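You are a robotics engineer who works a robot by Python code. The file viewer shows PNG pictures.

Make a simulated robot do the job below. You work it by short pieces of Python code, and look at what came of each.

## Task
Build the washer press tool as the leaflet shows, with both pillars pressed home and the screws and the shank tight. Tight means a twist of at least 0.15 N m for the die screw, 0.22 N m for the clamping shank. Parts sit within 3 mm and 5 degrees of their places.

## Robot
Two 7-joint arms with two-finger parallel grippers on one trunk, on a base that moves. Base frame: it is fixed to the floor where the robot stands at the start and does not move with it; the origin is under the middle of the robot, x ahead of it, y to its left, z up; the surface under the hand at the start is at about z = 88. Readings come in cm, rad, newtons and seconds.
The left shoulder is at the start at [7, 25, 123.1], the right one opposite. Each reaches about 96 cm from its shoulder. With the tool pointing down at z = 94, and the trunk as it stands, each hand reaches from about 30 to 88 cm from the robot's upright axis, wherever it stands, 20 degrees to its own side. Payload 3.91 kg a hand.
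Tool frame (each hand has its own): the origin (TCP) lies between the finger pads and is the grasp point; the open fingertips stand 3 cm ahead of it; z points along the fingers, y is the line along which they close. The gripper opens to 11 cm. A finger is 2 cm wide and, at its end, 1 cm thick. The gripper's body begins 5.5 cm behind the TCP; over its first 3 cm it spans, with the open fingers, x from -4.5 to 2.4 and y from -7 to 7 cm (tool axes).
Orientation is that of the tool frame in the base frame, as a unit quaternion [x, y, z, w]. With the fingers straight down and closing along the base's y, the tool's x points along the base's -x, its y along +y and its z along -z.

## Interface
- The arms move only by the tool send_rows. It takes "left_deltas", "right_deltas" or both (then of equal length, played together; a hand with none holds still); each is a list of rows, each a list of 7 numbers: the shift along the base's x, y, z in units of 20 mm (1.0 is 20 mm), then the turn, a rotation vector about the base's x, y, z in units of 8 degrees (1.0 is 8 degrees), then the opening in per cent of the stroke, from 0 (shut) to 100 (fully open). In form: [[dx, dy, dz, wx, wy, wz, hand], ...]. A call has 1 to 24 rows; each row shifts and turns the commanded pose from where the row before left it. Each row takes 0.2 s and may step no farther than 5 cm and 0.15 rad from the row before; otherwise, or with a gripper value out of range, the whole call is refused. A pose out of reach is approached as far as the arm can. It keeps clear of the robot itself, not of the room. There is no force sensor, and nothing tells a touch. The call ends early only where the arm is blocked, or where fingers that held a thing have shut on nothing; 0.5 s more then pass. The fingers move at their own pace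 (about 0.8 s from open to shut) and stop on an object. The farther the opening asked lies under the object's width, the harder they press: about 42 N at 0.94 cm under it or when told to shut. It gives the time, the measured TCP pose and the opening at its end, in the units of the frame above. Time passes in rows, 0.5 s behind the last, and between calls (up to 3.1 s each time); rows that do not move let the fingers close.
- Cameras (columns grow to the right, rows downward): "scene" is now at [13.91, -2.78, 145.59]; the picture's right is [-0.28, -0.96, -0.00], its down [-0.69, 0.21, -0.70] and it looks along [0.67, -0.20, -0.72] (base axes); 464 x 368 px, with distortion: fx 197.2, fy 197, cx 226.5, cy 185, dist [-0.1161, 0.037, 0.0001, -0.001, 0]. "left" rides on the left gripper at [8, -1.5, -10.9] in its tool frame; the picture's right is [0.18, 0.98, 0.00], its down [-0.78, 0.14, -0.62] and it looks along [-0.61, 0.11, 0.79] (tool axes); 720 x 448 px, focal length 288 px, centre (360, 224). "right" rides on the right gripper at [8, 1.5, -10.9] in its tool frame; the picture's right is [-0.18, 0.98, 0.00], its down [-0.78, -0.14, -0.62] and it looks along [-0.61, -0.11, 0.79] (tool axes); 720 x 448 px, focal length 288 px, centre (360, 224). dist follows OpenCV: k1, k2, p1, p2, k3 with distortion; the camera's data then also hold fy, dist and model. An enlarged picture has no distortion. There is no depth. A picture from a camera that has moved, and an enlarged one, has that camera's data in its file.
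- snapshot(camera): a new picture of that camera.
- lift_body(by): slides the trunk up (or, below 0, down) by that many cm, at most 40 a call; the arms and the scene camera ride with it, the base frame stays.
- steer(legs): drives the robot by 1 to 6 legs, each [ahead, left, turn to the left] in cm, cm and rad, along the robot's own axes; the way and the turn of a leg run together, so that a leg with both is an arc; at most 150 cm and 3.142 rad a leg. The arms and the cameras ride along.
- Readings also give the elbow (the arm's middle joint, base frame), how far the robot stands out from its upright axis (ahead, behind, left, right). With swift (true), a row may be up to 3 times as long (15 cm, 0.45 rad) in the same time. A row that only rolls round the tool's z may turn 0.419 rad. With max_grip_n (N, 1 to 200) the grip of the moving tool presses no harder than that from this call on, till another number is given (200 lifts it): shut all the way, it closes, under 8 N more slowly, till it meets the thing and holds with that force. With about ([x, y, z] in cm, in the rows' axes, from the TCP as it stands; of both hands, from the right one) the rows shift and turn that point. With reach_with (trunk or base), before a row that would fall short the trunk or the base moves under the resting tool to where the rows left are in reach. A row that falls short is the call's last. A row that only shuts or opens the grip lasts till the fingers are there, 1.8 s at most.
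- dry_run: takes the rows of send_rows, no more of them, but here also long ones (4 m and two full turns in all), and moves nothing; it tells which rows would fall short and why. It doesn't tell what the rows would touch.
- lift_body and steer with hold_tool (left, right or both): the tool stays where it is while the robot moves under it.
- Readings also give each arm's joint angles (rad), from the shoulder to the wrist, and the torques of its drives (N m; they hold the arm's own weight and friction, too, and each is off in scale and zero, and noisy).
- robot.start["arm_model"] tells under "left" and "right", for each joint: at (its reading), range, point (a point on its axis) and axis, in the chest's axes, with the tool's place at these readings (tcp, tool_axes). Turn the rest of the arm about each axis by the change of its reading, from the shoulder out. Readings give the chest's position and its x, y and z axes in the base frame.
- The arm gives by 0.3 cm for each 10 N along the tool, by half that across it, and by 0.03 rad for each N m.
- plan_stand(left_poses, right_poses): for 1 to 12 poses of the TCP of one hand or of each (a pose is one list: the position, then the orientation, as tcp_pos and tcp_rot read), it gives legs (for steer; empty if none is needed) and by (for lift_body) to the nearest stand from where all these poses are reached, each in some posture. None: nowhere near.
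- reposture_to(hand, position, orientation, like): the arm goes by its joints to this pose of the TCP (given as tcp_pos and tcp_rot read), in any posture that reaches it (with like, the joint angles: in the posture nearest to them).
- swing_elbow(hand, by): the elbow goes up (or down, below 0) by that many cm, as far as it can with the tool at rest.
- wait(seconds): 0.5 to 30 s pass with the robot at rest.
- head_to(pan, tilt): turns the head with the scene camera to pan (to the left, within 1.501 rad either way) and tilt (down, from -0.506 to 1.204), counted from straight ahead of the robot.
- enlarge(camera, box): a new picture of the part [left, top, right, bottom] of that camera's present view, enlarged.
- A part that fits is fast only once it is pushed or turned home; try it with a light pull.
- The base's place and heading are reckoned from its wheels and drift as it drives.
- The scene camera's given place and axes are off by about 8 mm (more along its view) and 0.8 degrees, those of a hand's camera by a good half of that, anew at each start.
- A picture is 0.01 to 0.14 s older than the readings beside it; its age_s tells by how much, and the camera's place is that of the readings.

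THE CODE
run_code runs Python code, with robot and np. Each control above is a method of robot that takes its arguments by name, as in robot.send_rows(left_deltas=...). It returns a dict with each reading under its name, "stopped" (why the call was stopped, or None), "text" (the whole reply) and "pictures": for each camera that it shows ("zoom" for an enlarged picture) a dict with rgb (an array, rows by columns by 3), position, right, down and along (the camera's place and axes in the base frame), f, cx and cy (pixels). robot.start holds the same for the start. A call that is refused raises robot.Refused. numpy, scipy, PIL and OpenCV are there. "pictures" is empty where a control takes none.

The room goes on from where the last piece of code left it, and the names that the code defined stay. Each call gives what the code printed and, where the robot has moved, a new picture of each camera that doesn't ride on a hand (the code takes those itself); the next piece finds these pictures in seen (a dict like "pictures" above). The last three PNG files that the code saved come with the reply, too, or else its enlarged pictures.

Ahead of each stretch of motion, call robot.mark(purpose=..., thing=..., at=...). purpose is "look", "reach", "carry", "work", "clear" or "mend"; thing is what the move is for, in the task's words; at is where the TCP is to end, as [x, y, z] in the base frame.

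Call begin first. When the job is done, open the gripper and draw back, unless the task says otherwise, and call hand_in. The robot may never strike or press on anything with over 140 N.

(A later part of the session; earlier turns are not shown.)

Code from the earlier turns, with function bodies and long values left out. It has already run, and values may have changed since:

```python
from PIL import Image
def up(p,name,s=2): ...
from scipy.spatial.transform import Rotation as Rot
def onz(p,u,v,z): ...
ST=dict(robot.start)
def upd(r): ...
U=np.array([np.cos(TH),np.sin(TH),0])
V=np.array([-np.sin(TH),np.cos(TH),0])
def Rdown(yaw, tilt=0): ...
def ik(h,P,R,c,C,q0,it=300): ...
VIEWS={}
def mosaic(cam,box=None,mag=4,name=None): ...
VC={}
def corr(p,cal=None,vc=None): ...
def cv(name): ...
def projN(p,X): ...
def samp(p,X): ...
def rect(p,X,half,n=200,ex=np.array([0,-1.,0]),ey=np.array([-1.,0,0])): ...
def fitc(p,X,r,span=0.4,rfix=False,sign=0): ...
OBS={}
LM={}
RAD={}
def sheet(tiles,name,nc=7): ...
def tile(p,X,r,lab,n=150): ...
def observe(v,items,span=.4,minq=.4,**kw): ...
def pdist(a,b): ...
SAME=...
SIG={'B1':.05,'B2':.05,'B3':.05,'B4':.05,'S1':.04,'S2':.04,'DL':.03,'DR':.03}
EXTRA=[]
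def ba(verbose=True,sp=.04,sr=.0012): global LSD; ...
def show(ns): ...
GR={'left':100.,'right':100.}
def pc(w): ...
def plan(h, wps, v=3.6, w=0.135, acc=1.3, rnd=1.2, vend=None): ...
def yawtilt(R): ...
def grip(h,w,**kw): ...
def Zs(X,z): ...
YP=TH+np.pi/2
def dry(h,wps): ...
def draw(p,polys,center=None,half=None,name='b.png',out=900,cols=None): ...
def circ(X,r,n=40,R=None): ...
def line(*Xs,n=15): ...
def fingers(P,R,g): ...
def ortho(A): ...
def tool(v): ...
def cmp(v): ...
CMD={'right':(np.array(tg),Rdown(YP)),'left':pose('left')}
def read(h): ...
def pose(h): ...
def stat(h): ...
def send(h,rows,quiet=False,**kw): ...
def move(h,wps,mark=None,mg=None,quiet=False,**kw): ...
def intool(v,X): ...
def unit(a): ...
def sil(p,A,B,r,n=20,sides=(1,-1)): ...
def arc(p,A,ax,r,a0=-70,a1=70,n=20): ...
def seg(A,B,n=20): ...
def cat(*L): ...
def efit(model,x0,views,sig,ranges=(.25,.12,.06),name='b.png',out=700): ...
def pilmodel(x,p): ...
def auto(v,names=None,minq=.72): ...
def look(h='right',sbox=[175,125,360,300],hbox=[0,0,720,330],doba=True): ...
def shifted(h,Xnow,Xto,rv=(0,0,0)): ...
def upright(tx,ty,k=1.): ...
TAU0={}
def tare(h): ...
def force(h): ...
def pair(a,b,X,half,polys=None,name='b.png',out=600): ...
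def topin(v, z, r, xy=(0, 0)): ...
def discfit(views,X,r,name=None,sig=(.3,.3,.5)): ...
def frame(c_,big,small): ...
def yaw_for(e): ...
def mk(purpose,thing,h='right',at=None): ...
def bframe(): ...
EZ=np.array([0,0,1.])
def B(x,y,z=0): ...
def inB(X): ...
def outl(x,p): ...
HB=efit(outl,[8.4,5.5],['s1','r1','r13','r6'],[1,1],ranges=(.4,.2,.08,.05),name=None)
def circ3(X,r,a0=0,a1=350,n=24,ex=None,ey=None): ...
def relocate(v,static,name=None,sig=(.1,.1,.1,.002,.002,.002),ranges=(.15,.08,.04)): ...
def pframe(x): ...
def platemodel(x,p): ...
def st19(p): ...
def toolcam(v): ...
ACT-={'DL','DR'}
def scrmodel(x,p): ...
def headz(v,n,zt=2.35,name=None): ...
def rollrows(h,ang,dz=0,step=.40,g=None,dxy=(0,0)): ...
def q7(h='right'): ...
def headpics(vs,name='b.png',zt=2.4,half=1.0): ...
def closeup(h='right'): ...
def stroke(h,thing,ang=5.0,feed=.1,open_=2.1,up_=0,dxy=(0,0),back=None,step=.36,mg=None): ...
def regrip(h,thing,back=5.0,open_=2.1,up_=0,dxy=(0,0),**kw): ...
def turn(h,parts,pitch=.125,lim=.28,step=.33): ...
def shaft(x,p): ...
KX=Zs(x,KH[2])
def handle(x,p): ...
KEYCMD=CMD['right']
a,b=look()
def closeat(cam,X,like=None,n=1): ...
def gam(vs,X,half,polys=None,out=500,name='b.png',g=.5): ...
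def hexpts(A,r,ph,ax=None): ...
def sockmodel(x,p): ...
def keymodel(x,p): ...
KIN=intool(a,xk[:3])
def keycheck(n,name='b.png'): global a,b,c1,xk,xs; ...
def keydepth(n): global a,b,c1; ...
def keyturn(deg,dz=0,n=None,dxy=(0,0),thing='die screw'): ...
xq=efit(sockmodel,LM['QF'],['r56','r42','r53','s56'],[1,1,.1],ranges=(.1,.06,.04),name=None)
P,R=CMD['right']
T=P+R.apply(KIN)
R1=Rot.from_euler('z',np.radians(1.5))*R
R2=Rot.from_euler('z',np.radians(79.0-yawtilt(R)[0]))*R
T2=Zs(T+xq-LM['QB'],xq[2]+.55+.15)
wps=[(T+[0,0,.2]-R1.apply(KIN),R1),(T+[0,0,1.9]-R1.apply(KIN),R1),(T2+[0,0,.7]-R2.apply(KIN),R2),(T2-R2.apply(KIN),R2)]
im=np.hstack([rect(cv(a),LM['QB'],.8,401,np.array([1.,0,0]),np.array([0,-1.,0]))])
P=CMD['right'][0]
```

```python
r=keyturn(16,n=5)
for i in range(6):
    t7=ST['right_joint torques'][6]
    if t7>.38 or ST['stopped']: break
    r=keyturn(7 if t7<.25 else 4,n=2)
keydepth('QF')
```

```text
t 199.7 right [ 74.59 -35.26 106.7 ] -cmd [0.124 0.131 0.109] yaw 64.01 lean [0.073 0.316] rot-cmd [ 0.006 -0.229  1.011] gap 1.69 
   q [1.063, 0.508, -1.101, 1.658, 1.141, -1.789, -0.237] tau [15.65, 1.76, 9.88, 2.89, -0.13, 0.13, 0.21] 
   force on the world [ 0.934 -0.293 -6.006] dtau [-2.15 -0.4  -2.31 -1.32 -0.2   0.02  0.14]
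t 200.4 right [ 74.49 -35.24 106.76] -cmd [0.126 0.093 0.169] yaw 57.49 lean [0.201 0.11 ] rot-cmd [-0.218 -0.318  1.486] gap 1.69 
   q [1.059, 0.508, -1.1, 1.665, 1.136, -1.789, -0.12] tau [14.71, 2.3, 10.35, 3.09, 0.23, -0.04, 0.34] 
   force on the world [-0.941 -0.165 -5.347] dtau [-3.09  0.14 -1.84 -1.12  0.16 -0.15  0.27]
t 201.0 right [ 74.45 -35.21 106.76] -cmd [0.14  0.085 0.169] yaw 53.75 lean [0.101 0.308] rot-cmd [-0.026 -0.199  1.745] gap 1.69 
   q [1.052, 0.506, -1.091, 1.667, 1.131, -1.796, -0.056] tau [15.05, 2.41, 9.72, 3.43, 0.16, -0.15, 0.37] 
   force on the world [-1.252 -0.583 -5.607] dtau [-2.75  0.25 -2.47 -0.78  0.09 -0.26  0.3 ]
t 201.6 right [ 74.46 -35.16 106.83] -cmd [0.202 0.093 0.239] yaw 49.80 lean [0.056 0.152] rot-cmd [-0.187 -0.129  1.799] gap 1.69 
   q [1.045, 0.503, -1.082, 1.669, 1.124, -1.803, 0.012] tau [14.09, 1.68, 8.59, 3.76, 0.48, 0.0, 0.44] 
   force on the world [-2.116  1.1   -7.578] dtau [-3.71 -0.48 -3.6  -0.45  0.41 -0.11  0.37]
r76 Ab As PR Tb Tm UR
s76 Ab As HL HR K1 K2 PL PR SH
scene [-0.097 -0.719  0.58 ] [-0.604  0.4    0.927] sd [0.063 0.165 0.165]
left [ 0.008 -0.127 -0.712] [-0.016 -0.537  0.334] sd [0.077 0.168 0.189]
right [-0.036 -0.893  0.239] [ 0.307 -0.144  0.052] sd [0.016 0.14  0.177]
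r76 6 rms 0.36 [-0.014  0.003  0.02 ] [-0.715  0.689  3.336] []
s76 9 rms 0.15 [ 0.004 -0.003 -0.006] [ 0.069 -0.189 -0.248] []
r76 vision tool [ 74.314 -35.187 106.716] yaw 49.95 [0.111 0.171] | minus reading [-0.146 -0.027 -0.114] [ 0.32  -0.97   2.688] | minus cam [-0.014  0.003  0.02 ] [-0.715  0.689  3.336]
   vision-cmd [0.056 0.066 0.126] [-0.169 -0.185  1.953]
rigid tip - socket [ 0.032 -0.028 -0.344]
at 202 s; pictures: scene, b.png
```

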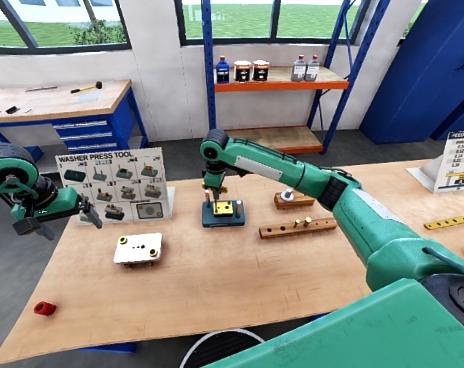

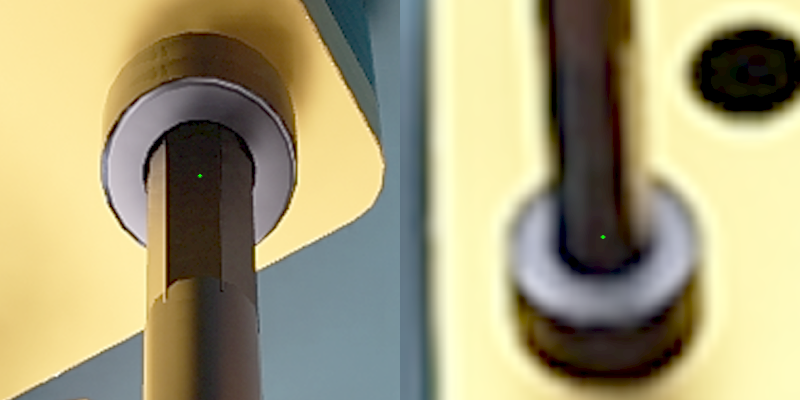

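```python
P,R=CMD['right']; T=P+R.apply(KIN); R1=Rot.from_euler('z',np.radians(1.5))*R; R2=KEYCMD[1]
T2=Zs(KEYCMD[0]+R2.apply(KIN),KX[2]+.7)
wps=[(T+[0,0,.2]-R1.apply(KIN),R1),(T+[0,0,2.6]-R1.apply(KIN),R1),(Zs(B(5,2.2),97.3)-R2.apply(KIN),R2),(Zs(T2+14*V,98.8)-R2.apply(KIN),),(Zs(T2+3*V,98.8)-R2.apply(KIN),),(T2+[0,0,2]-R2.apply(KIN),),(T2-R2.apply(KIN),)]
r=move('right',wps,('carry','hex key'),acc=.7,rnd=.6,vend=.5)
a,b=look(); c1=closeat('right',KX+[0,0,.8],a,2); P,R=tool(a); yw=np.radians(yawtilt(R)[0]); T=P+R.apply(KIN)
xk=efit(keymodel,list(T)+[0,0,yw+np.pi/6,.346],[c1,b],[.3,.3,.03,.02,.02,.02,.005],ranges=(.15,.08,.04),name=None)
xs=efit(lambda x,p:arc(p,x[:3],EZ,x[3],-100,100,30),list(KX)+[.43],[c1,b],[.3,.3,.2,.05],ranges=(.15,.08,.04),name=None)
print('tip-hole',xk[:3]-xs[:3],'rigid',T-xs[:3]); gam([c1,b],xs[:3]+[0,0,.4],1.3,[circ(xs[:3],xs[3]),line(*hexpts(xk[:3],.346,xk[5]),n=6)],out=450)
```

```text
t 206.5 right [ 67.14 -74.57 106.21] -cmd [ 0.05   0.155 -0.069] yaw 72.91 lean [ 0.228 -0.116] rot-cmd [-0.118 -0.228  0.659] gap 1.69 
   q [0.972, 1.192, -1.028, 1.534, 1.358, -1.536, -1.105] tau [12.13, 14.96, 13.04, 2.66, 0.12, 0.05, 0.02] 
r78 K1 K2
s78 Ab As HL HR K1 K2 PL PR SH
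scene [-0.097 -0.721  0.58 ] [-0.607  0.398  0.935] sd [0.062 0.165 0.165]
left [ 0.008 -0.121 -0.709] [-0.011 -0.535  0.342] sd [0.077 0.168 0.189]
right [-0.035 -0.897  0.244] [ 0.304 -0.146  0.057] sd [0.016 0.14  0.177]
r78 2 rms 0.10 [0.027 0.021 0.01 ] [ 0.104 -0.07  -0.295] []
s78 9 rms 1.95 [-0.055  0.096  0.133] [ 1.011 -0.84  -0.717] [('HR', 3.5), ('PR', 5.0)]
r78 vision tool [ 67.081 -74.584 106.157] yaw 72.90 [ 0.109 -0.15 ] | minus reading [-0.059 -0.014 -0.053] [-0.595  2.081 -0.25 ] | minus cam [0.027 0.021 0.01 ] [ 0.104 -0.07  -0.295]
   vision-cmd [-0.009  0.141 -0.122] [-0.151 -0.108  0.645]
fit [ 67.323 -73.743  93.025   0.011   0.023   1.799   0.348] inl 0.99 sd [0.004 0.008 0.019 0.001 0.002 0.009 0.002]
fit [ 67.399 -73.667  92.338   0.431] inl 1.00 sd [0.003 0.004 0.011 0.003]
tip-hole [-0.076 -0.076  0.688] rigid [ 0.019 -0.101  0.731]
at 207 s; pictures: scene, b.png
```

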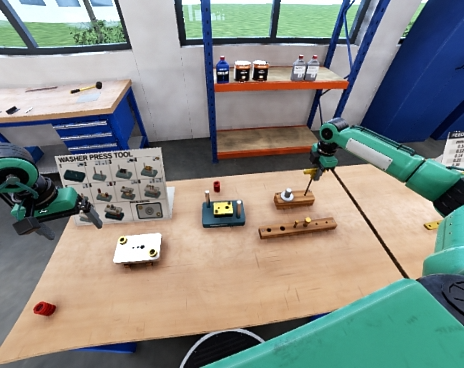

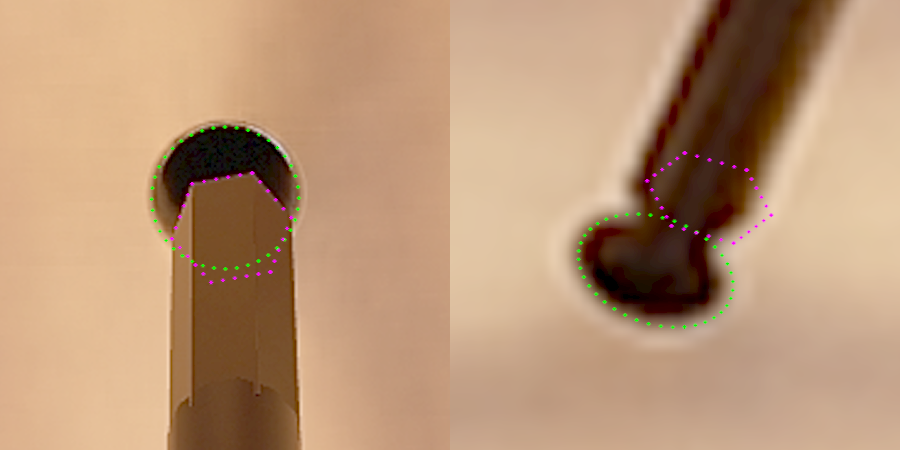

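```python
for v in ('s54','s72','s76','s78'):
    p=corr(VIEWS[v]); print(v)
    print('   ',{n:tuple(np.round(onz(p,*OBS[(v,n)][0],LM[n][2])-LM[n],2)[:2].tolist()) for n in('HL','HR','PL','PR','Ab','As','K1','K2','SH') if (v,n) in OBS})
Image.fromarray(np.hstack([draw(corr(VIEWS[v]),[circ(LM['HR'],1),circ(LM['PL'],.65)],B(0,0,3),11,name=None,out=600)['rgb'] for v in('s54','s78')])).save('a.png')
Image.fromarray(np.hstack([draw(toolcam(v),[KIN],np.array([0,0,8.]),3.5,name=None,out=400)['rgb'] for v in('r55','r76','r78')])).save('b.png')
```

```text
s54
    {'HL': (0.03, 0.01), 'HR': (-0.01, 0.03), 'PL': (-0.01, 0.02), 'PR': (-0.01, 0.02), 'Ab': (0.01, 0.02), 'As': (-0.0, 0.02), 'K1': (0.01, 0.02), 'K2': (-0.02, 0.01), 'SH': (0.01, 0.0)}
s72
    {'HL': (0.03, 0.0), 'HR': (0.03, 0.01), 'PL': (-0.02, 0.03), 'PR': (0.0, 0.01), 'Ab': (0.01, 0.01), 'As': (0.01, 0.02), 'K1': (0.01, 0.0), 'K2': (0.01, 0.0), 'SH': (0.02, -0.0)}
s76
    {'HL': (-0.03, 0.02), 'HR': (-0.01, 0.02), 'PL': (-0.0, 0.01), 'PR': (-0.01, 0.01), 'Ab': (-0.0, 0.01), 'As': (-0.01, 0.02), 'K1': (0.0, -0.0), 'K2': (-0.0, 0.0), 'SH': (-0.0, 0.01)}
s78
    {'HL': (-0.2, -0.05), 'HR': (-0.07, -0.19), 'PL': (-0.18, -0.06), 'PR': (-0.05, -0.21), 'Ab': (-0.08, -0.14), 'As': (-0.14, -0.12), 'K1': (0.0, -0.0), 'K2': (-0.0, -0.01), 'SH': (0.01, -0.01)}
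at 207 s; pictures: a.png, b.png
```

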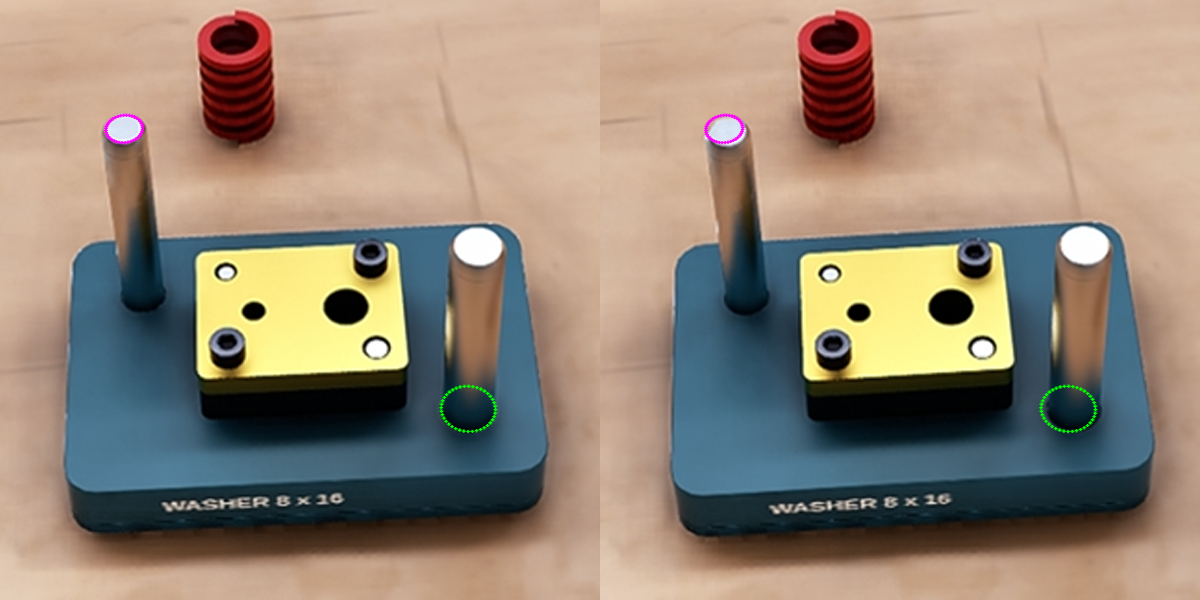

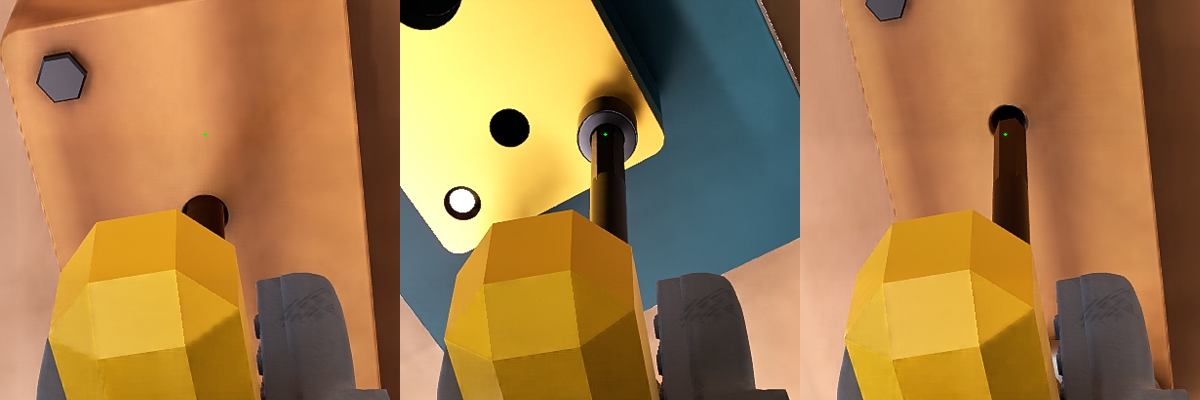

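```python
EPOCH=[0]; BASEN=['HL','HR','PL','PR','Ab','As','DL','DR','TF','TB','AB','AF','A2','A4','QF','QB']
def rebase(newviews,ref,use=('HL','HR','PL','PR','Ab','As')):
    EPOCH[0]+=1; tag='_%d'%EPOCH[0]; p=corr(VIEWS[ref]); ns=[n for n in use if (ref,n) in OBS]
    A_=np.array([LM[n] for n in ns]); B_=np.array([onz(p,*OBS[(ref,n)][0],LM[n][2]) for n in ns]); ca,cb=A_.mean(0),B_.mean(0); M,X=A_-ca,B_-cb
    an=np.arctan2((M[:,0]*X[:,1]-M[:,1]*X[:,0]).sum(),(M[:,:2]*X[:,:2]).sum()); Rz=Rot.from_euler('z',an); print('base moved',cb-ca,np.degrees(an))
    for (v,n) in list(OBS):
        if n in BASEN and v not in newviews: OBS[(v,n+tag)]=OBS.pop((v,n))
    for g in SAME:
        g[:]=[n+tag if n in BASEN else n for n in g]
    for n in BASEN:
        LM[n+tag]=LM[n].copy(); RAD[n+tag]=RAD[n]; LM[n]=cb+Rz.apply(LM[n]-ca); SAME.append([n+tag,n])
EXTRA[:]=[lambda c,L:[(L['AF_1'][2]-L['HL_1'][2]-2.6)/.02]]
rebase(['s78','r78'],'s78'); ba([a,b],.06,.0012); VC[c1]=VC[a].copy(); BC,BE,BG=bframe(); print(BC,BE)
xk=efit(keymodel,xk,[c1,b],[.3,.3,.1,.02,.02,.02,.005],ranges=(.2,.08,.04),name=None)
xs=efit(lambda x,p:arc(p,x[:3],EZ,x[3],-100,100,30),xs,[c1,b],[.3,.3,.2,.05],ranges=(.2,.08,.04),name=None)
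print('tip-hole',xk[:3]-xs[:3],intool(a,xk[:3]))
```

```text
base moved [-0.121 -0.127  0.   ] 0.8323135970666
scene [-0.099 -0.72   0.574] [-0.604  0.402  0.932] sd [0.062 0.164 0.164]
left [ 0.017 -0.121 -0.702] [-0.008 -0.55   0.336] sd [0.077 0.166 0.188]
right [-0.033 -0.893  0.239] [ 0.308 -0.15   0.057] sd [0.015 0.139 0.176]
r78 2 rms 0.10 [0.025 0.022 0.012] [ 0.118 -0.051 -0.288] []
s78 9 rms 0.06 [ 0.002 -0.002 -0.004] [0.046 0.041 0.018] []
[ 75.604 -37.79   90.543] [-0.348 -0.938  0.   ]
fit [ 67.33  -73.721  92.966   0.004   0.009   1.8     0.348] inl 0.99 sd [0.005 0.009 0.023 0.001 0.002 0.009 0.002]
fit [ 67.388 -73.68   92.367   0.427] inl 1.00 sd [0.003 0.004 0.01  0.003]
tip-hole [-0.058 -0.041  0.599] [-0.925  0.048 13.191]
at 207 s; pictures: none, as the robot has not moved
```

```python
tare('right'); P=CMD['right'][0]+[.045,.035,0]
r=move('right',[(P+[0,0,-.35],),(P+[0,0,-1.15],)],('carry','hex key'),v=.35,acc=.3,rnd=.02); F=force('right')
lag=read('right')[0][2]-CMD['right'][0][2]
if lag<.2 and F[2]>-5:
    r=move('right',[(Zs(P-[.02,.04,0],KEYCMD[0][2]+.03),)],('carry','hex key'),v=.9,acc=.4); F=force('right')
a,b=look(); pair(a,b,Zs(KX,96),8,out=450)
show(['G2','PL','PR','UL','UR','Tm'])
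p=mosaic('scene',[10,215,175,335],6,'s79b'); auto('s79b'); up(p,'a.png',.8); p=mosaic('left',[200,0,620,200],4,'l79'); auto('l79'); up(p,'c.png',.6)
```

```text
t 207.8 right [ 67.17 -74.63 105.06] -cmd [ 0.035  0.06  -0.069] yaw 72.91 lean [ 0.136 -0.184] rot-cmd [-0.185 -0.135  0.659] gap 1.69 
   q [0.956, 1.187, -1.031, 1.525, 1.351, -1.518, -1.107] tau [12.62, 15.23, 12.79, 2.65, 0.13, 0.24, 0.07] 
   force on the world [ 0.84   0.026 -0.358] dtau [ 0.49  0.27 -0.25 -0.01  0.01  0.19  0.05]
t 209.3 right [ 67.21 -74.61 101.54] -cmd [ 0.095  0.12  -0.196] yaw 72.91 lean [ 0.16  -0.024] rot-cmd [-0.025 -0.16   0.659] gap 1.69 
   q [0.911, 1.164, -1.044, 1.491, 1.33, -1.456, -1.119] tau [11.56, 16.23, 12.68, 2.49, 0.17, 0.2, 0.03] 
   force on the world [ 0.385 -0.154 -0.912] dtau [-0.57  1.27 -0.36 -0.17  0.05  0.15  0.01]
r80 K1 K2
s80 Ab As HL K1 K2 PL PR SH
scene [-0.094 -0.716  0.569] [-0.601  0.398  0.934] sd [0.061 0.164 0.164]
left [ 0.017 -0.119 -0.708] [-0.009 -0.544  0.338] sd [0.076 0.166 0.187]
right [-0.035 -0.894  0.237] [ 0.302 -0.146  0.058] sd [0.015 0.139 0.176]
r80 2 rms 0.15 [-0.009  0.061  0.084] [ 0.605  0.387 -0.281] []
s80 8 rms 0.25 [ 0.001 -0.005  0.   ] [-0.049  0.068  0.111] []
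r80 vision tool [ 67.165 -74.639 101.696] yaw 72.92 [ 0.095 -0.094] | minus reading [-0.045 -0.029  0.156] [-1.223  1.142  0.017] | minus cam [-0.009  0.061  0.084] [ 0.605  0.387 -0.281]
   vision-cmd [ 0.05   0.091 -0.041] [-0.095 -0.094  0.661]
G2 [ 89.938 -40.866  92.817] uv [ 97.91  -13.135] r 0.998 sd [0.064 0.028 0.236]
PL [ 80.483 -33.216 100.162] uv [86.647 -8.544] r 0.661 sd [0.048 0.035 0.224]
PR [ 70.688 -42.379 100.177] uv [ 79.918 -20.146] r 0.826 sd [0.035 0.03  0.224]
UL [77.437  2.288 93.099] uv [73.473 24.566] r 0.850 sd [0.042 0.039 0.225]
UR [68.125 -7.409 93.099] uv [67.36  12.592] r 0.999 sd [0.029 0.028 0.225]
Tm [72.787 -2.567 91.721] uv [70.424 18.574] r 0.478 sd [0.033 0.033 0.226]
s79b Tb Tm Ts UL UR
l79 Tb Tm Ts UL UR
at 209 s; pictures: scene, b.png, a.png, c.png
```

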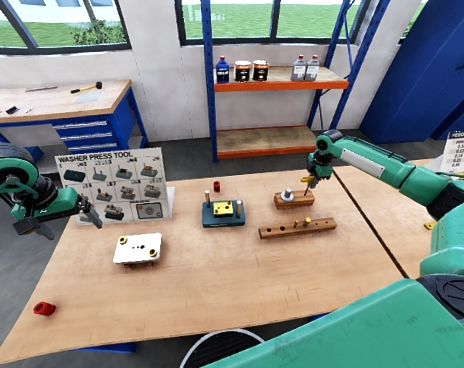

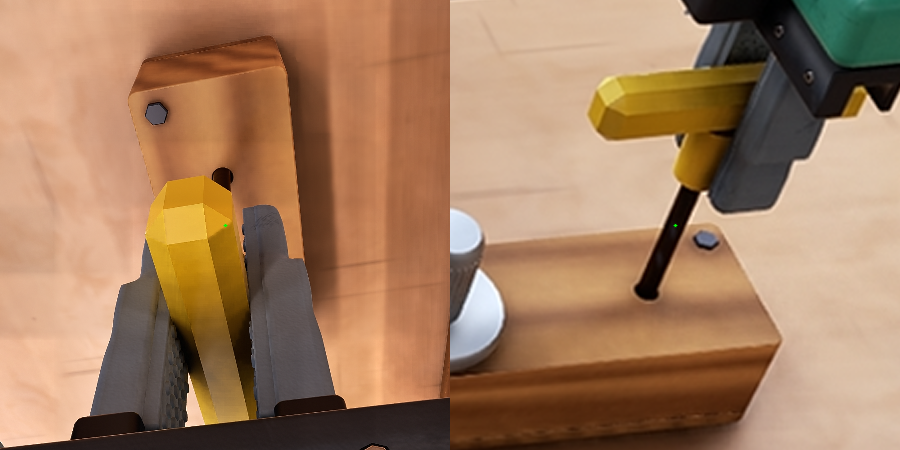

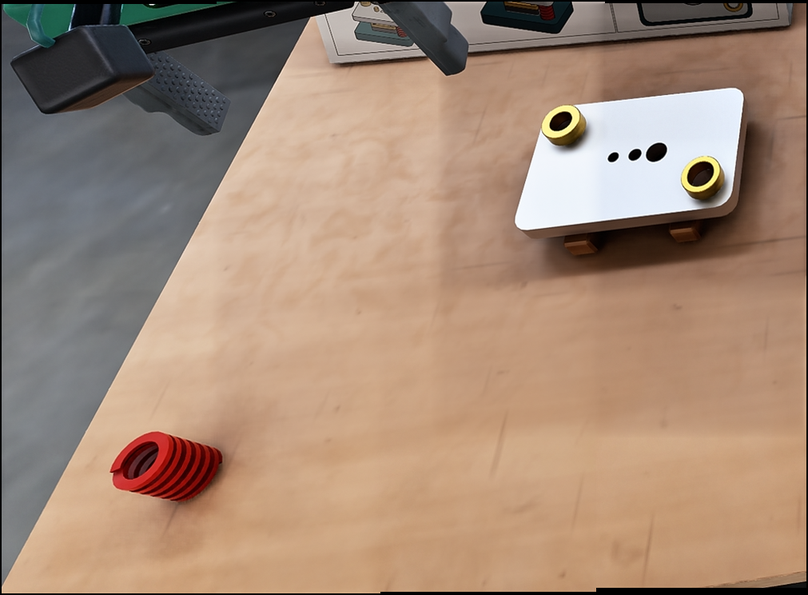

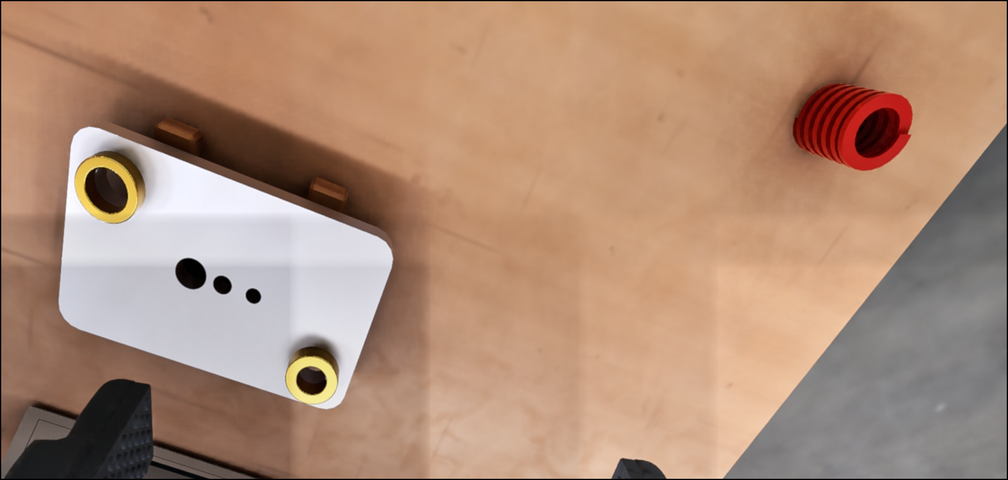

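```python
T=observe('l79',[('G1',877/.6,131/.6,92.8,1.0)],span=.25)+observe('s79b',[('G1',141/.8,460/.8)],span=.25); SIG['G1']=.04; SAME.append(['G1','G2']); ba(['l79','s79b'],.06,.0012); show(['G1','G2']); sheet(T,'c.png')
CMD['left']=(tool('l79')[0]*.5+read('left')[0]*.5,read('left')[1])
def send2(L,R_):
    n=max(len(L),len(R_)); L=L+[[0]*6+[L[-1][6]]]*(n-len(L)); R_=R_+[[0]*6+[R_[-1][6]]]*(n-len(R_)); k=int(np.ceil(n/24))
    for cl,cr in zip(np.array_split(np.array(L,float),k),np.array_split(np.array(R_,float),k)):
        r=upd(robot.send_rows(left_deltas=cl.tolist(),right_deltas=cr.tolist()))
        for h,ch in(('left',cl),('right',cr)):
            GR[h]=float(ch[-1][6]); P,R=CMD[h]
            for a_ in ch: P=P+2*a_[:3]; R=Rot.from_rotvec(a_[3:6]*np.radians(8))*R
            CMD[h]=(P,R) if not r['stopped'] else read(h)
        if r['stopped']: print(r['text']); break
    stat('left'); stat('right'); return r
RB=Rdown(yaw_for(BE)-np.radians(.7))
P=CMD['right'][0]; G=Zs(LM['G2'],93.35)-[.03,.08,0]
wr=[(Zs(P,108.3),),(Zs(P+8*V+5*U,108),None,4.6),(Zs(G+U,104.5),RB,5),(G,)]
G1=Zs(LM['G1'],98); wl=[(G1,Rdown(np.radians(45)),5.5)]
r1_=dry('right',wr); r2_=dry('left',wl)
if 'every row' in r1_['text'] and 'every row' in r2_['text']:
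    mk('clear','hex key'); r=grip('right',3.6,quiet=True)
    mk('reach','springs',at=G); r=send2(plan('left',wl,vend=.6),plan('right',wr,rnd=1.0,vend=.6))
    ACT|={'G1','G2'}
    a,b=look(); print(intool(a,LM['G2'])); up(VIEWS[a],'a.png',.3)
    al,bl=look('left',sbox=[10,215,175,335]); print(intool(al,LM['G1'])); up(VIEWS[al],'b.png',.3)
```

```text
scene [-0.096 -0.732  0.568] [-0.611  0.4    0.936] sd [0.06  0.162 0.162]
left [ 0.018 -0.124 -0.698] [-0.038 -0.545  0.306] sd [0.068 0.162 0.183]
right [-0.036 -0.89   0.233] [ 0.305 -0.142  0.062] sd [0.015 0.137 0.175]
l79 6 rms 0.23 [0.029 0.013 0.021] [-0.202 -0.441  0.736] []
s79b 6 rms 0.25 [-0.001 -0.006  0.012] [ 0.478 -0.051 -0.593] []
G1 [63.875 28.463 92.79 ] uv [52.926 45.705] r 1.011 sd [0.065 0.084 0.232]
G2 [ 89.959 -40.865  92.791] uv [ 97.93  -13.128] r 1.000 sd [0.061 0.028 0.232]
every row is in reach
every row is in reach
t 215.1 left [63.92 28.46 98.02] -cmd [ 0.045 -0.003  0.02 ] yaw 44.77 lean [-0.193  0.168] rot-cmd [ 0.168  0.193 -0.227] gap 5.58 
   q [1.203, 1.475, -1.686, 1.976, -1.81, 1.148, -1.688] tau [11.93, 8.88, 8.71, 1.16, 0.11, 0.07, 0.0] 
t 215.1 right [ 89.98 -40.82  93.21] -cmd [ 0.051  0.125 -0.14 ] yaw 69.96 lean [-0.094 -0.066] rot-cmd [-0.065  0.095  1.017] gap 4.93 
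   q [1.108, 0.225, -1.159, 0.757, 1.049, -1.436, -0.867] tau [20.92, -0.26, 7.13, 4.61, 0.11, 0.09, 0.07] 
r81 
s81 Ab As HL HR K1 PL
scene [-0.096 -0.732  0.568] [-0.611  0.4    0.936] sd [0.06  0.162 0.162]
left [ 0.018 -0.124 -0.699] [-0.038 -0.545  0.306] sd [0.068 0.162 0.183]
right [-0.036 -0.89   0.233] [ 0.305 -0.142  0.062] sd [0.015 0.137 0.175]
s81 6 rms 0.25 [ 0.005  0.003 -0.002] [0.031 0.04  0.188] []
r81 vision tool [ 90.004 -40.811  93.161] yaw 69.98 [-0.188  0.039] | minus reading [ 0.024  0.009 -0.049] [1.827 1.64  0.449] | minus cam [0. 0. 0.] [0. 0. 0.]
   vision-cmd [ 0.075  0.134 -0.189] [0.041 0.188 1.043]
[0.066 0.022 0.37 ]
l82 G1
s82 G1 Tb Tm Ts UL UR
scene [-0.092 -0.74   0.557] [-0.616  0.396  0.939] sd [0.058 0.162 0.162]
left [ 0.025 -0.167 -0.718] [-0.088 -0.542  0.306] sd [0.061 0.156 0.181]
right [-0.036 -0.889  0.229] [ 0.304 -0.141  0.062] sd [0.015 0.137 0.174]
l82 1 rms 0.30 [-0.021 -0.024 -0.017] [-0.051  0.044  0.001] []
s82 6 rms 0.19 [-0.001  0.001  0.009] [ 0.484 -0.032 -0.406] []
l82 vision tool [63.779 28.5   97.865] yaw 44.72 [-0.168  0.044] | minus reading [-0.141  0.04  -0.155] [-2.163 -0.441 -0.937] | minus cam [-0.021 -0.024 -0.017] [-0.051  0.044  0.001]
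   vision-cmd [-0.096  0.037 -0.135] [ 0.044  0.168 -0.281]
[-0.061 -0.093  5.087]
at 215 s; pictures: scene, c.png, a.png, b.png
```

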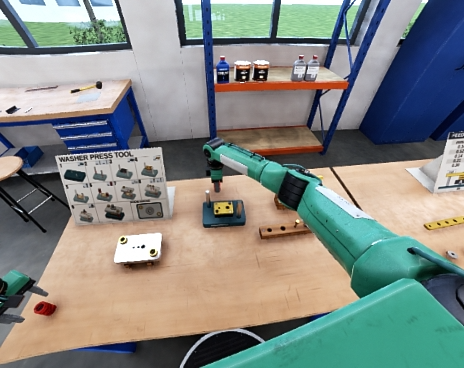

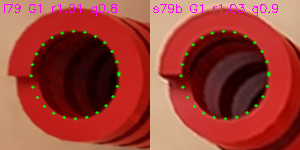

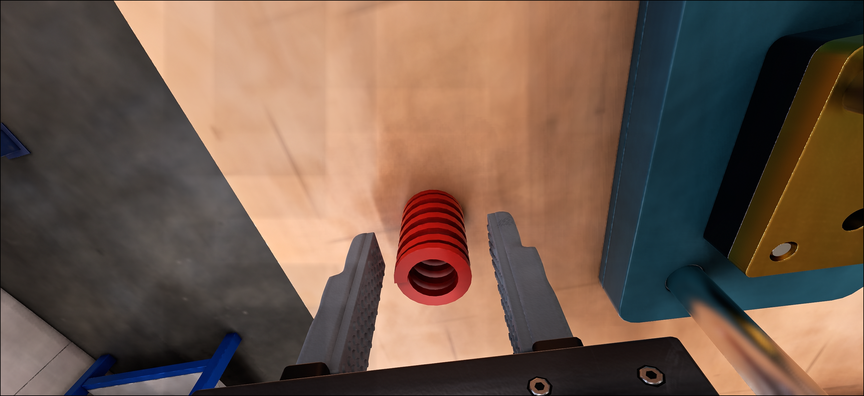

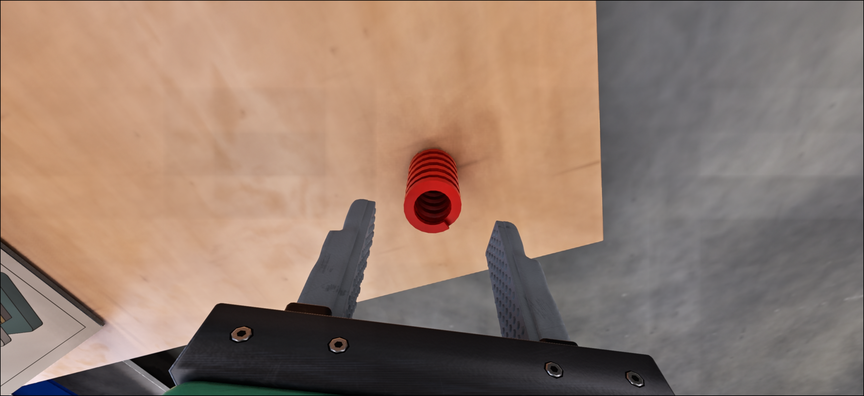

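```python
mk('reach','spring'); r=grip('right',0); ACT.discard('G2')
P=CMD['right'][0]; G=Zs(LM['PR'],LM['PR'][2]+5.4+1.1)-[.05,.12,0]
wr=[(Zs(P-1.0*U,101),),(Zs(G+6*U+2*V,107.6),),(G,)]
wl=[(Zs(LM['G1'],93.35)+[.08,-.03,0],None,5)]
mk('carry','spring',at=G); r=send2(plan('left',wl,vend=.6),plan('right',wr,rnd=1.2,vend=.6))
al,bl=look('left',sbox=[10,215,175,335]); print(intool(al,LM['G1']))
a,b=look(); up(VIEWS[a],'a.png',.35)
def sprmodel(x,p):
    A=np.array(x[:3]); ax=unit(np.array([x[3],x[4],1])); T=A+5*ax
    if p['cam']=='scene': return cat(sil(p,A+.2*ax,A+2.2*ax,x[5]),arc(p,A+.08*ax,ax,x[5],-75,75))
    return cat(sil(p,A+.2*ax,A+2.0*ax,x[5]),arc(p,A+.08*ax,ax,x[5],-75,75),arc(p,T,ax,x[6],0,350,30),arc(p,T,ax,x[5],0,350,30))
P,R=tool(a); x=efit(sprmodel,list(P+R.apply([.06,0,5.38]))+[0,0,1.53,1.0],[a,b],[.3,.3,.15,.01,.01,.05,.05],ranges=(.15,.1,.06),out=450)
print('bottom-pillar',x[:3]-LM['PR'],intool(a,x[:3]))
```

```text
t 216.0 right [ 90.01 -40.78  93.17] -cmd [ 0.081  0.165 -0.18 ] yaw 69.64 lean [ 0.008 -0.413] rot-cmd [-0.413 -0.006  0.698] gap 3.02 
   q [1.122, 0.229, -1.201, 0.756, 1.08, -1.421, -0.852] tau [21.09, -0.9, 7.62, 4.3, 0.15, 0.17, 0.02] 
t 218.9 left [63.96 28.44 93.27] -cmd [ 0.007 -0.01  -0.08 ] yaw 45.03 lean [ 0.044 -0.106] rot-cmd [-0.106 -0.044  0.028] gap 5.17 
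   q [1.203, 1.415, -1.801, 1.906, -1.85, 1.03, -1.663] tau [12.55, 8.5, 8.34, 1.44, 0.04, 0.12, 0.07] 
t 218.9 right [ 70.84 -42.42 106.53] -cmd [ 0.2    0.08  -0.156] yaw 69.64 lean [-0.123 -0.225] rot-cmd [-0.224  0.124  0.698] gap 3.02 
   q [1.031, 0.709, -1.096, 1.801, 1.194, -1.754, -0.374] tau [16.18, 4.69, 11.88, 3.45, -0.02, 0.07, 0.02] 
l83 G1
s83 G1 Tb Tm Ts UL UR
scene [-0.088 -0.744  0.55 ] [-0.617  0.392  0.939] sd [0.056 0.162 0.162]
left [ 0.021 -0.204 -0.731] [-0.13  -0.537  0.301] sd [0.057 0.152 0.18 ]
right [-0.036 -0.886  0.225] [ 0.303 -0.139  0.06 ] sd [0.015 0.137 0.174]
l83 1 rms 0.31 [-0.005 -0.03  -0.021] [-0.006  0.     0.001] []
s83 6 rms 0.21 [-0.005 -0.006  0.014] [ 0.384 -0.016 -0.445] []
l83 vision tool [63.84  28.498 93.164] yaw 44.98 [-0.027 -0.203] | minus reading [-0.12   0.058 -0.106] [-1.688  1.235 -0.804] | minus cam [-0.005 -0.03  -0.021] [-0.006  0.     0.001]
   vision-cmd [-0.113  0.047 -0.186] [-0.203  0.027 -0.018]
[-0.002 -0.029  0.384]
r84 
s84 Ab As HL HR K1 K2 PL SH
scene [-0.088 -0.745  0.549] [-0.616  0.392  0.939] sd [0.056 0.162 0.162]
left [ 0.021 -0.204 -0.731] [-0.13  -0.537  0.301] sd [0.057 0.152 0.18 ]
right [-0.036 -0.886  0.225] [ 0.303 -0.139  0.06 ] sd [0.015 0.137 0.174]
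s84 8 rms 0.21 [-0.001 -0.005  0.004] [-0.076  0.006 -0.081] []
r84 vision tool [ 70.747 -42.43  106.583] yaw 69.74 [-0.114 -0.234] | minus reading [-0.093 -0.01   0.053] [-0.157 -0.139  1.874] | minus cam [0. 0. 0.] [0. 0. 0.]
   vision-cmd [ 0.107  0.069 -0.103] [-0.233  0.116  0.805]
fit [ 70.701 -42.579 101.216   0.001   0.009   1.518   0.983] inl 0.81 sd [0.003 0.004 0.008 0.001 0.001 0.002 0.003]
bottom-pillar [ 0.01  -0.199  1.025] [ 0.131 -0.01   5.368]
at 219 s; pictures: scene, a.png, b.png
```

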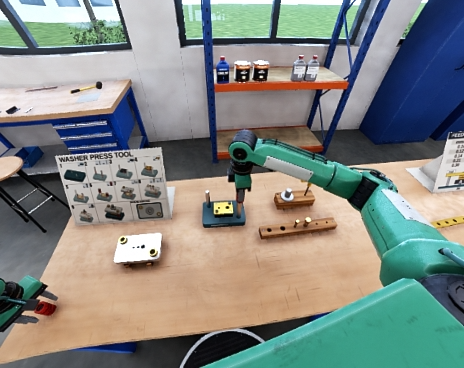

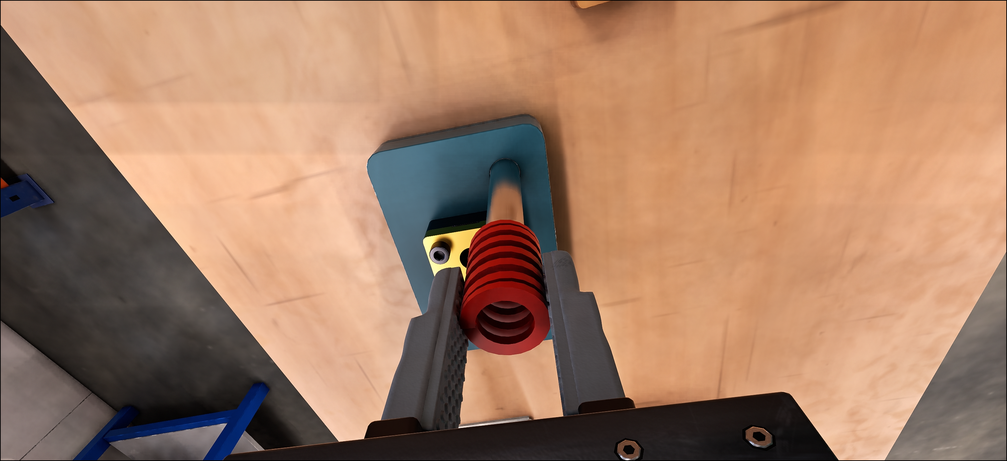

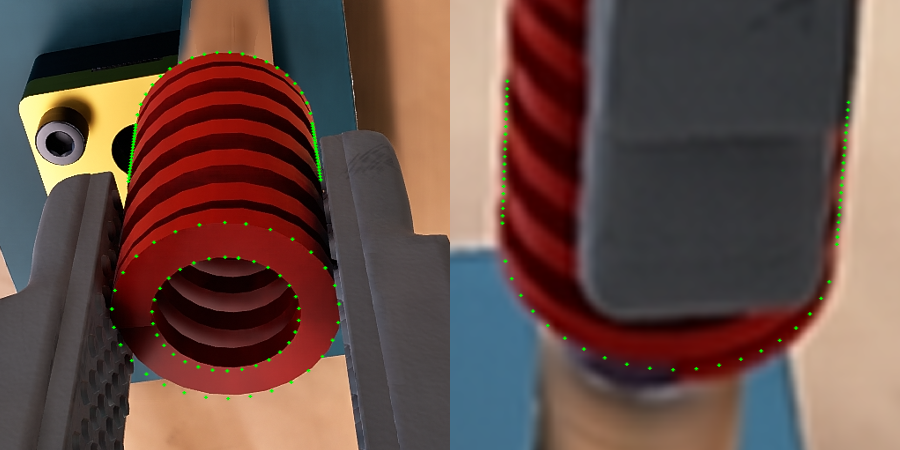

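```python
def bframe():
    ns=['PL','PR','HL','HR']; M=np.array([(-6,3),(6,-3),(-6,3),(6,-3)]); X=np.array([LM[n][:2] for n in ns]); C=X.mean(0); X=X-C
    an=np.arctan2((M[:,0]*X[:,1]-M[:,1]*X[:,0]).sum(),(M*X).sum()); e=np.array([np.cos(an),np.sin(an),0]); return Zs(C,LM['HL'][2]),e,np.cross([0,0,1],e)
BC,BE,BG=bframe(); print([inB(LM[n]) for n in('PL','PR','HL','HR','Ab','As')])
def st84(p): return cat(seg(B(1,-HB[1]),B(6.9,-HB[1])),seg(B(-.5,HB[1]),B(6.9,HB[1])),seg(B(HB[0],-4),B(HB[0],4)),circ3(B(6,-3),1.0,-70,70),sil(p,LM['PR']-8*EZ,LM['PR']-2*EZ,.95))
relocate(a,st84,'a.png'); cmp(a)
x=efit(sprmodel,x,[a,b],[.3,.3,.15,.005,.005,.05,.05],ranges=(.15,.1,.06),name=None)
print('bottom-pillar',x[:3]-LM['PR'],intool(a,x[:3]))
```

```text
[array([-5.994,  2.99 ,  9.613]), array([ 6.007, -3.   ,  9.628]), array([-6.017,  3.015,  0.   ]), array([ 6.004, -3.005,  0.003]), array([1.677, 0.016, 2.587]), array([-1.725,  0.009,  2.582])]
fit [ 0.201 -0.079  0.074  0.002  0.005  0.001] inl 0.89 sd [0.02  0.034 0.023 0.001 0.001 0.001]
r84 vision tool [ 70.614 -42.38  106.515] yaw 69.66 [ 0.2  -0.36] | minus reading [-0.226  0.04  -0.015] [-2.354 -5.631  0.477] | minus cam [-0.133  0.05  -0.067] [-2.191 -5.494 -1.397]
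fit [ 70.606 -42.527 101.133  -0.006   0.011   1.52    0.984] inl 0.83 sd [0.003 0.004 0.008 0.001 0.001 0.002 0.003]
bottom-pillar [-0.084 -0.147  0.942] [ 0.115 -0.015  5.383]
at 219 s; pictures: a.png
```

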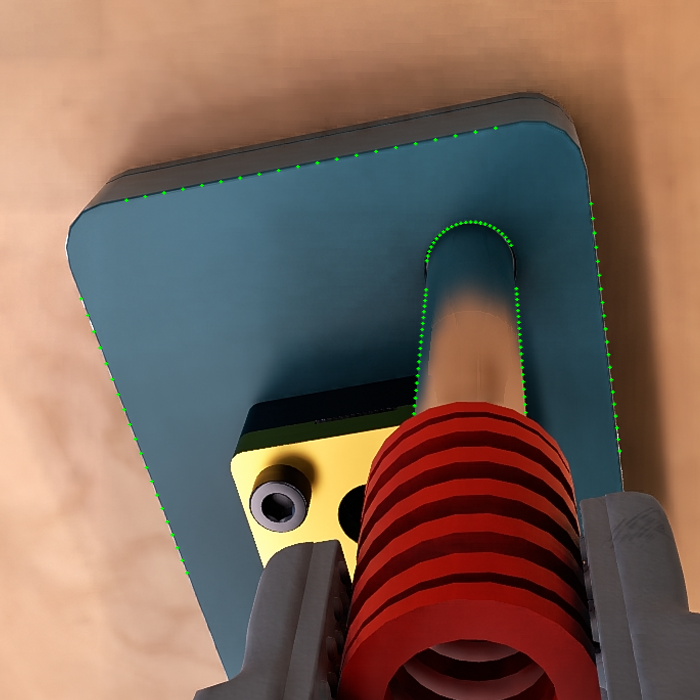

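```python
def slide_on(h,x,n,thing,first=1.0,k=.4):
    tare(h); P,R=shifted(h,x[:3],LM[n]+[0,0,.3],upright(x[3],x[4],k))
    move(h,[(P,R),(P-[0,0,.3+first],)],('carry',thing),v=.45,acc=.4,rnd=.08); F=force(h); lag=read(h)[0][2]-CMD[h][0][2]
    if lag<.25 and F[2]>-6 and not ST['stopped']:
        move(h,[(CMD[h][0]-[0,0,9.62-first],)],('carry',thing),v=1.5,acc=.5,vend=.35); F=force(h)
slide_on('right',x,'PR','spring')
a,b=look(); pair(a,b,B(6,-3,3),6,out=450); print(tool(a)[0][2]-5.38-BC[2])
```

```text
t 220.3 right [ 70.81 -42.2  104.63] -cmd [ 0.074  0.177 -0.114] yaw 69.64 lean [0.029 0.159] rot-cmd [-0.092 -0.158  0.698] gap 3.02 
   q [1.004, 0.705, -1.108, 1.785, 1.168, -1.717, -0.386] tau [16.18, 5.07, 12.44, 4.24, 0.05, 0.26, 0.11] 
   force on the world [0.179 0.858 1.145] dtau [0.   0.38 0.56 0.79 0.07 0.19 0.09]
t 222.5 right [ 70.68 -42.29  96.  ] -cmd [-0.056  0.087 -0.124] yaw 69.64 lean [0.057 0.319] rot-cmd [ 0.068 -0.187  0.697] gap 3.02 
   q [0.899, 0.681, -1.161, 1.693, 1.063, -1.578, -0.433] tau [15.58, 5.57, 12.09, 4.67, 0.01, 0.13, 0.06] 
   force on the world [-0.354  0.385  0.865] dtau [-0.6   0.88  0.21  1.22  0.03  0.06  0.04]
r85 
s85 Ab As HL K1 K2 PL
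scene [-0.088 -0.745  0.549] [-0.616  0.392  0.938] sd [0.056 0.162 0.162]
left [ 0.021 -0.204 -0.731] [-0.13  -0.537  0.301] sd [0.057 0.152 0.18 ]
right [-0.036 -0.886  0.225] [ 0.303 -0.139  0.06 ] sd [0.015 0.137 0.174]
s85 6 rms 0.12 [ 0.002 -0.001  0.002] [-0.046 -0.019  0.049] []
r85 vision tool [ 70.739 -42.247  95.979] yaw 69.78 [0.072 0.192] | minus reading [ 0.059  0.043 -0.021] [-2.213 -0.265  2.479] | minus cam [0. 0. 0.] [0. 0. 0.]
   vision-cmd [ 0.002  0.13  -0.145] [-0.059 -0.201  0.84 ]
0.03660367426820699
at 223 s; pictures: scene, b.png
```

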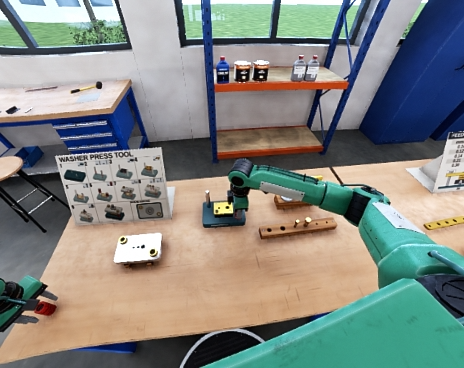

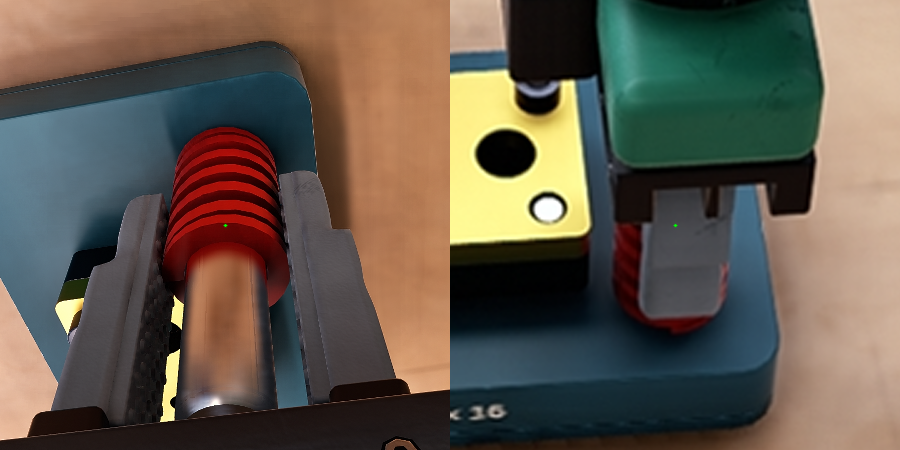

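```python
ACT-={'G1','HR'}
def W(u,v,z): return u*U+v*V+z*EZ
RL=Rdown(yaw_for(BE)); P=CMD['right'][0]; PLf=CMD['left'][0]
wr=[(Zs(P,104.8),),(Zs(LM['K1'],104),Rdown(YP-np.radians(.7)),3.0)]
G=Zs(LM['PL'],LM['PL'][2]+5.4+1.3)
wl=[(Zs(PLf,99),),(W(72,1,108),RL),(G,)]
r1_=dry('right',wr); r2_=dry('left',wl+[(G-[0,0,11],)])
if 'every row' in r1_['text'] and 'every row' in r2_['text']:
    mk('carry','spring',at=G); r=send2([[0,0,0,0,0,0,0]],[[0,0,0,0,0,0,pc(4.6)]])
    r=send2(plan('left',wl,rnd=2,vend=.6),plan('right',wr,rnd=1.0))
    al,bl=look('left',sbox=[85,125,360,300]); up(VIEWS[al],'a.png',.35)
    P,R=tool(al); x=efit(sprmodel,list(P+R.apply([0,0,5.38]))+[0,0,1.53,1.0],[al,bl],[.3,.3,.15,.005,.005,.05,.05],ranges=(.2,.1,.06),out=450)
    print('bottom-pillar',x[:3]-LM['PL'],intool(al,x[:3]))
```

```text
every row is in reach
every row is in reach
t 223.5 left [63.98 28.42 93.26] -cmd [ 0.027 -0.03  -0.09 ] yaw 45.03 lean [-0.044  0.106] rot-cmd [0.106 0.044 0.028] gap 2.97 
   q [1.201, 1.412, -1.801, 1.906, -1.857, 1.035, -1.655] tau [12.86, 8.68, 8.08, 1.29, 0.01, -0.02, 0.02] 
t 223.5 right [ 70.67 -42.34  95.99] -cmd [-0.066  0.037 -0.134] yaw 69.80 lean [0.028 0.16 ] rot-cmd [-0.091 -0.158  0.857] gap 4.64 
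   q [0.899, 0.681, -1.161, 1.693, 1.063, -1.578, -0.435] tau [15.11, 7.18, 11.36, 4.72, 0.15, 0.01, 0.07] 
t 229.8 left [ 80.4  -33.34 106.94] -cmd [-0.08  -0.128  0.065] yaw 69.54 lean [-0.102  0.348] rot-cmd [ 0.348  0.102 -0.099] gap 2.97 
   q [1.419, -0.045, -1.573, 1.03, -1.709, 1.497, -0.728] tau [30.32, 0.16, 8.56, 0.52, -0.05, 0.0, -0.02] 
t 229.8 right [ 56.86 -60.43 103.71] -cmd [ 0.028  0.042 -0.29 ] yaw 73.17 lean [0. 0.] rot-cmd [0.    0.    0.662] gap 3.01 
   q [0.787, 1.295, -1.026, 2.066, 1.293, -1.471, -0.667] tau [8.97, 15.34, 11.85, 2.47, 0.03, 0.07, 0.07] 
l86 Ab As
s86 Ab As HL K1 K2 PR SH Tb Tm Ts UL UR
scene [-0.085 -0.729  0.536] [-0.597  0.387  0.92 ] sd [0.055 0.161 0.161]
left [ 0.017 -0.272 -0.778] [-0.173 -0.517  0.261] sd [0.05  0.148 0.178]
right [-0.039 -0.875  0.214] [ 0.301 -0.127  0.038] sd [0.015 0.137 0.174]
l86 2 rms 0.09 [-0.007 -0.091 -0.017] [-0.478  0.01   0.17 ] []
s86 12 rms 0.17 [ 0.007 -0.002  0.002] [ 0.06  -0.095 -0.236] []
l86 vision tool [ 80.363 -33.328 106.847] yaw 69.54 [-0.11   0.164] | minus reading [-0.037  0.012 -0.093] [-3.219  0.147 -0.025] | minus cam [-0.007 -0.091 -0.017] [-0.478  0.01   0.17 ]
   vision-cmd [-0.117 -0.116 -0.028] [ 0.163  0.111 -0.101]
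fit [ 80.432 -33.302 101.454   0.002  -0.013   1.531   1.015] inl 0.75 sd [0.003 0.005 0.009 0.001 0.001 0.002 0.003]
bottom-pillar [-0.05  -0.098  1.262] [-0.038 -0.071  5.393]
at 230 s; pictures: scene, a.png, b.png
```

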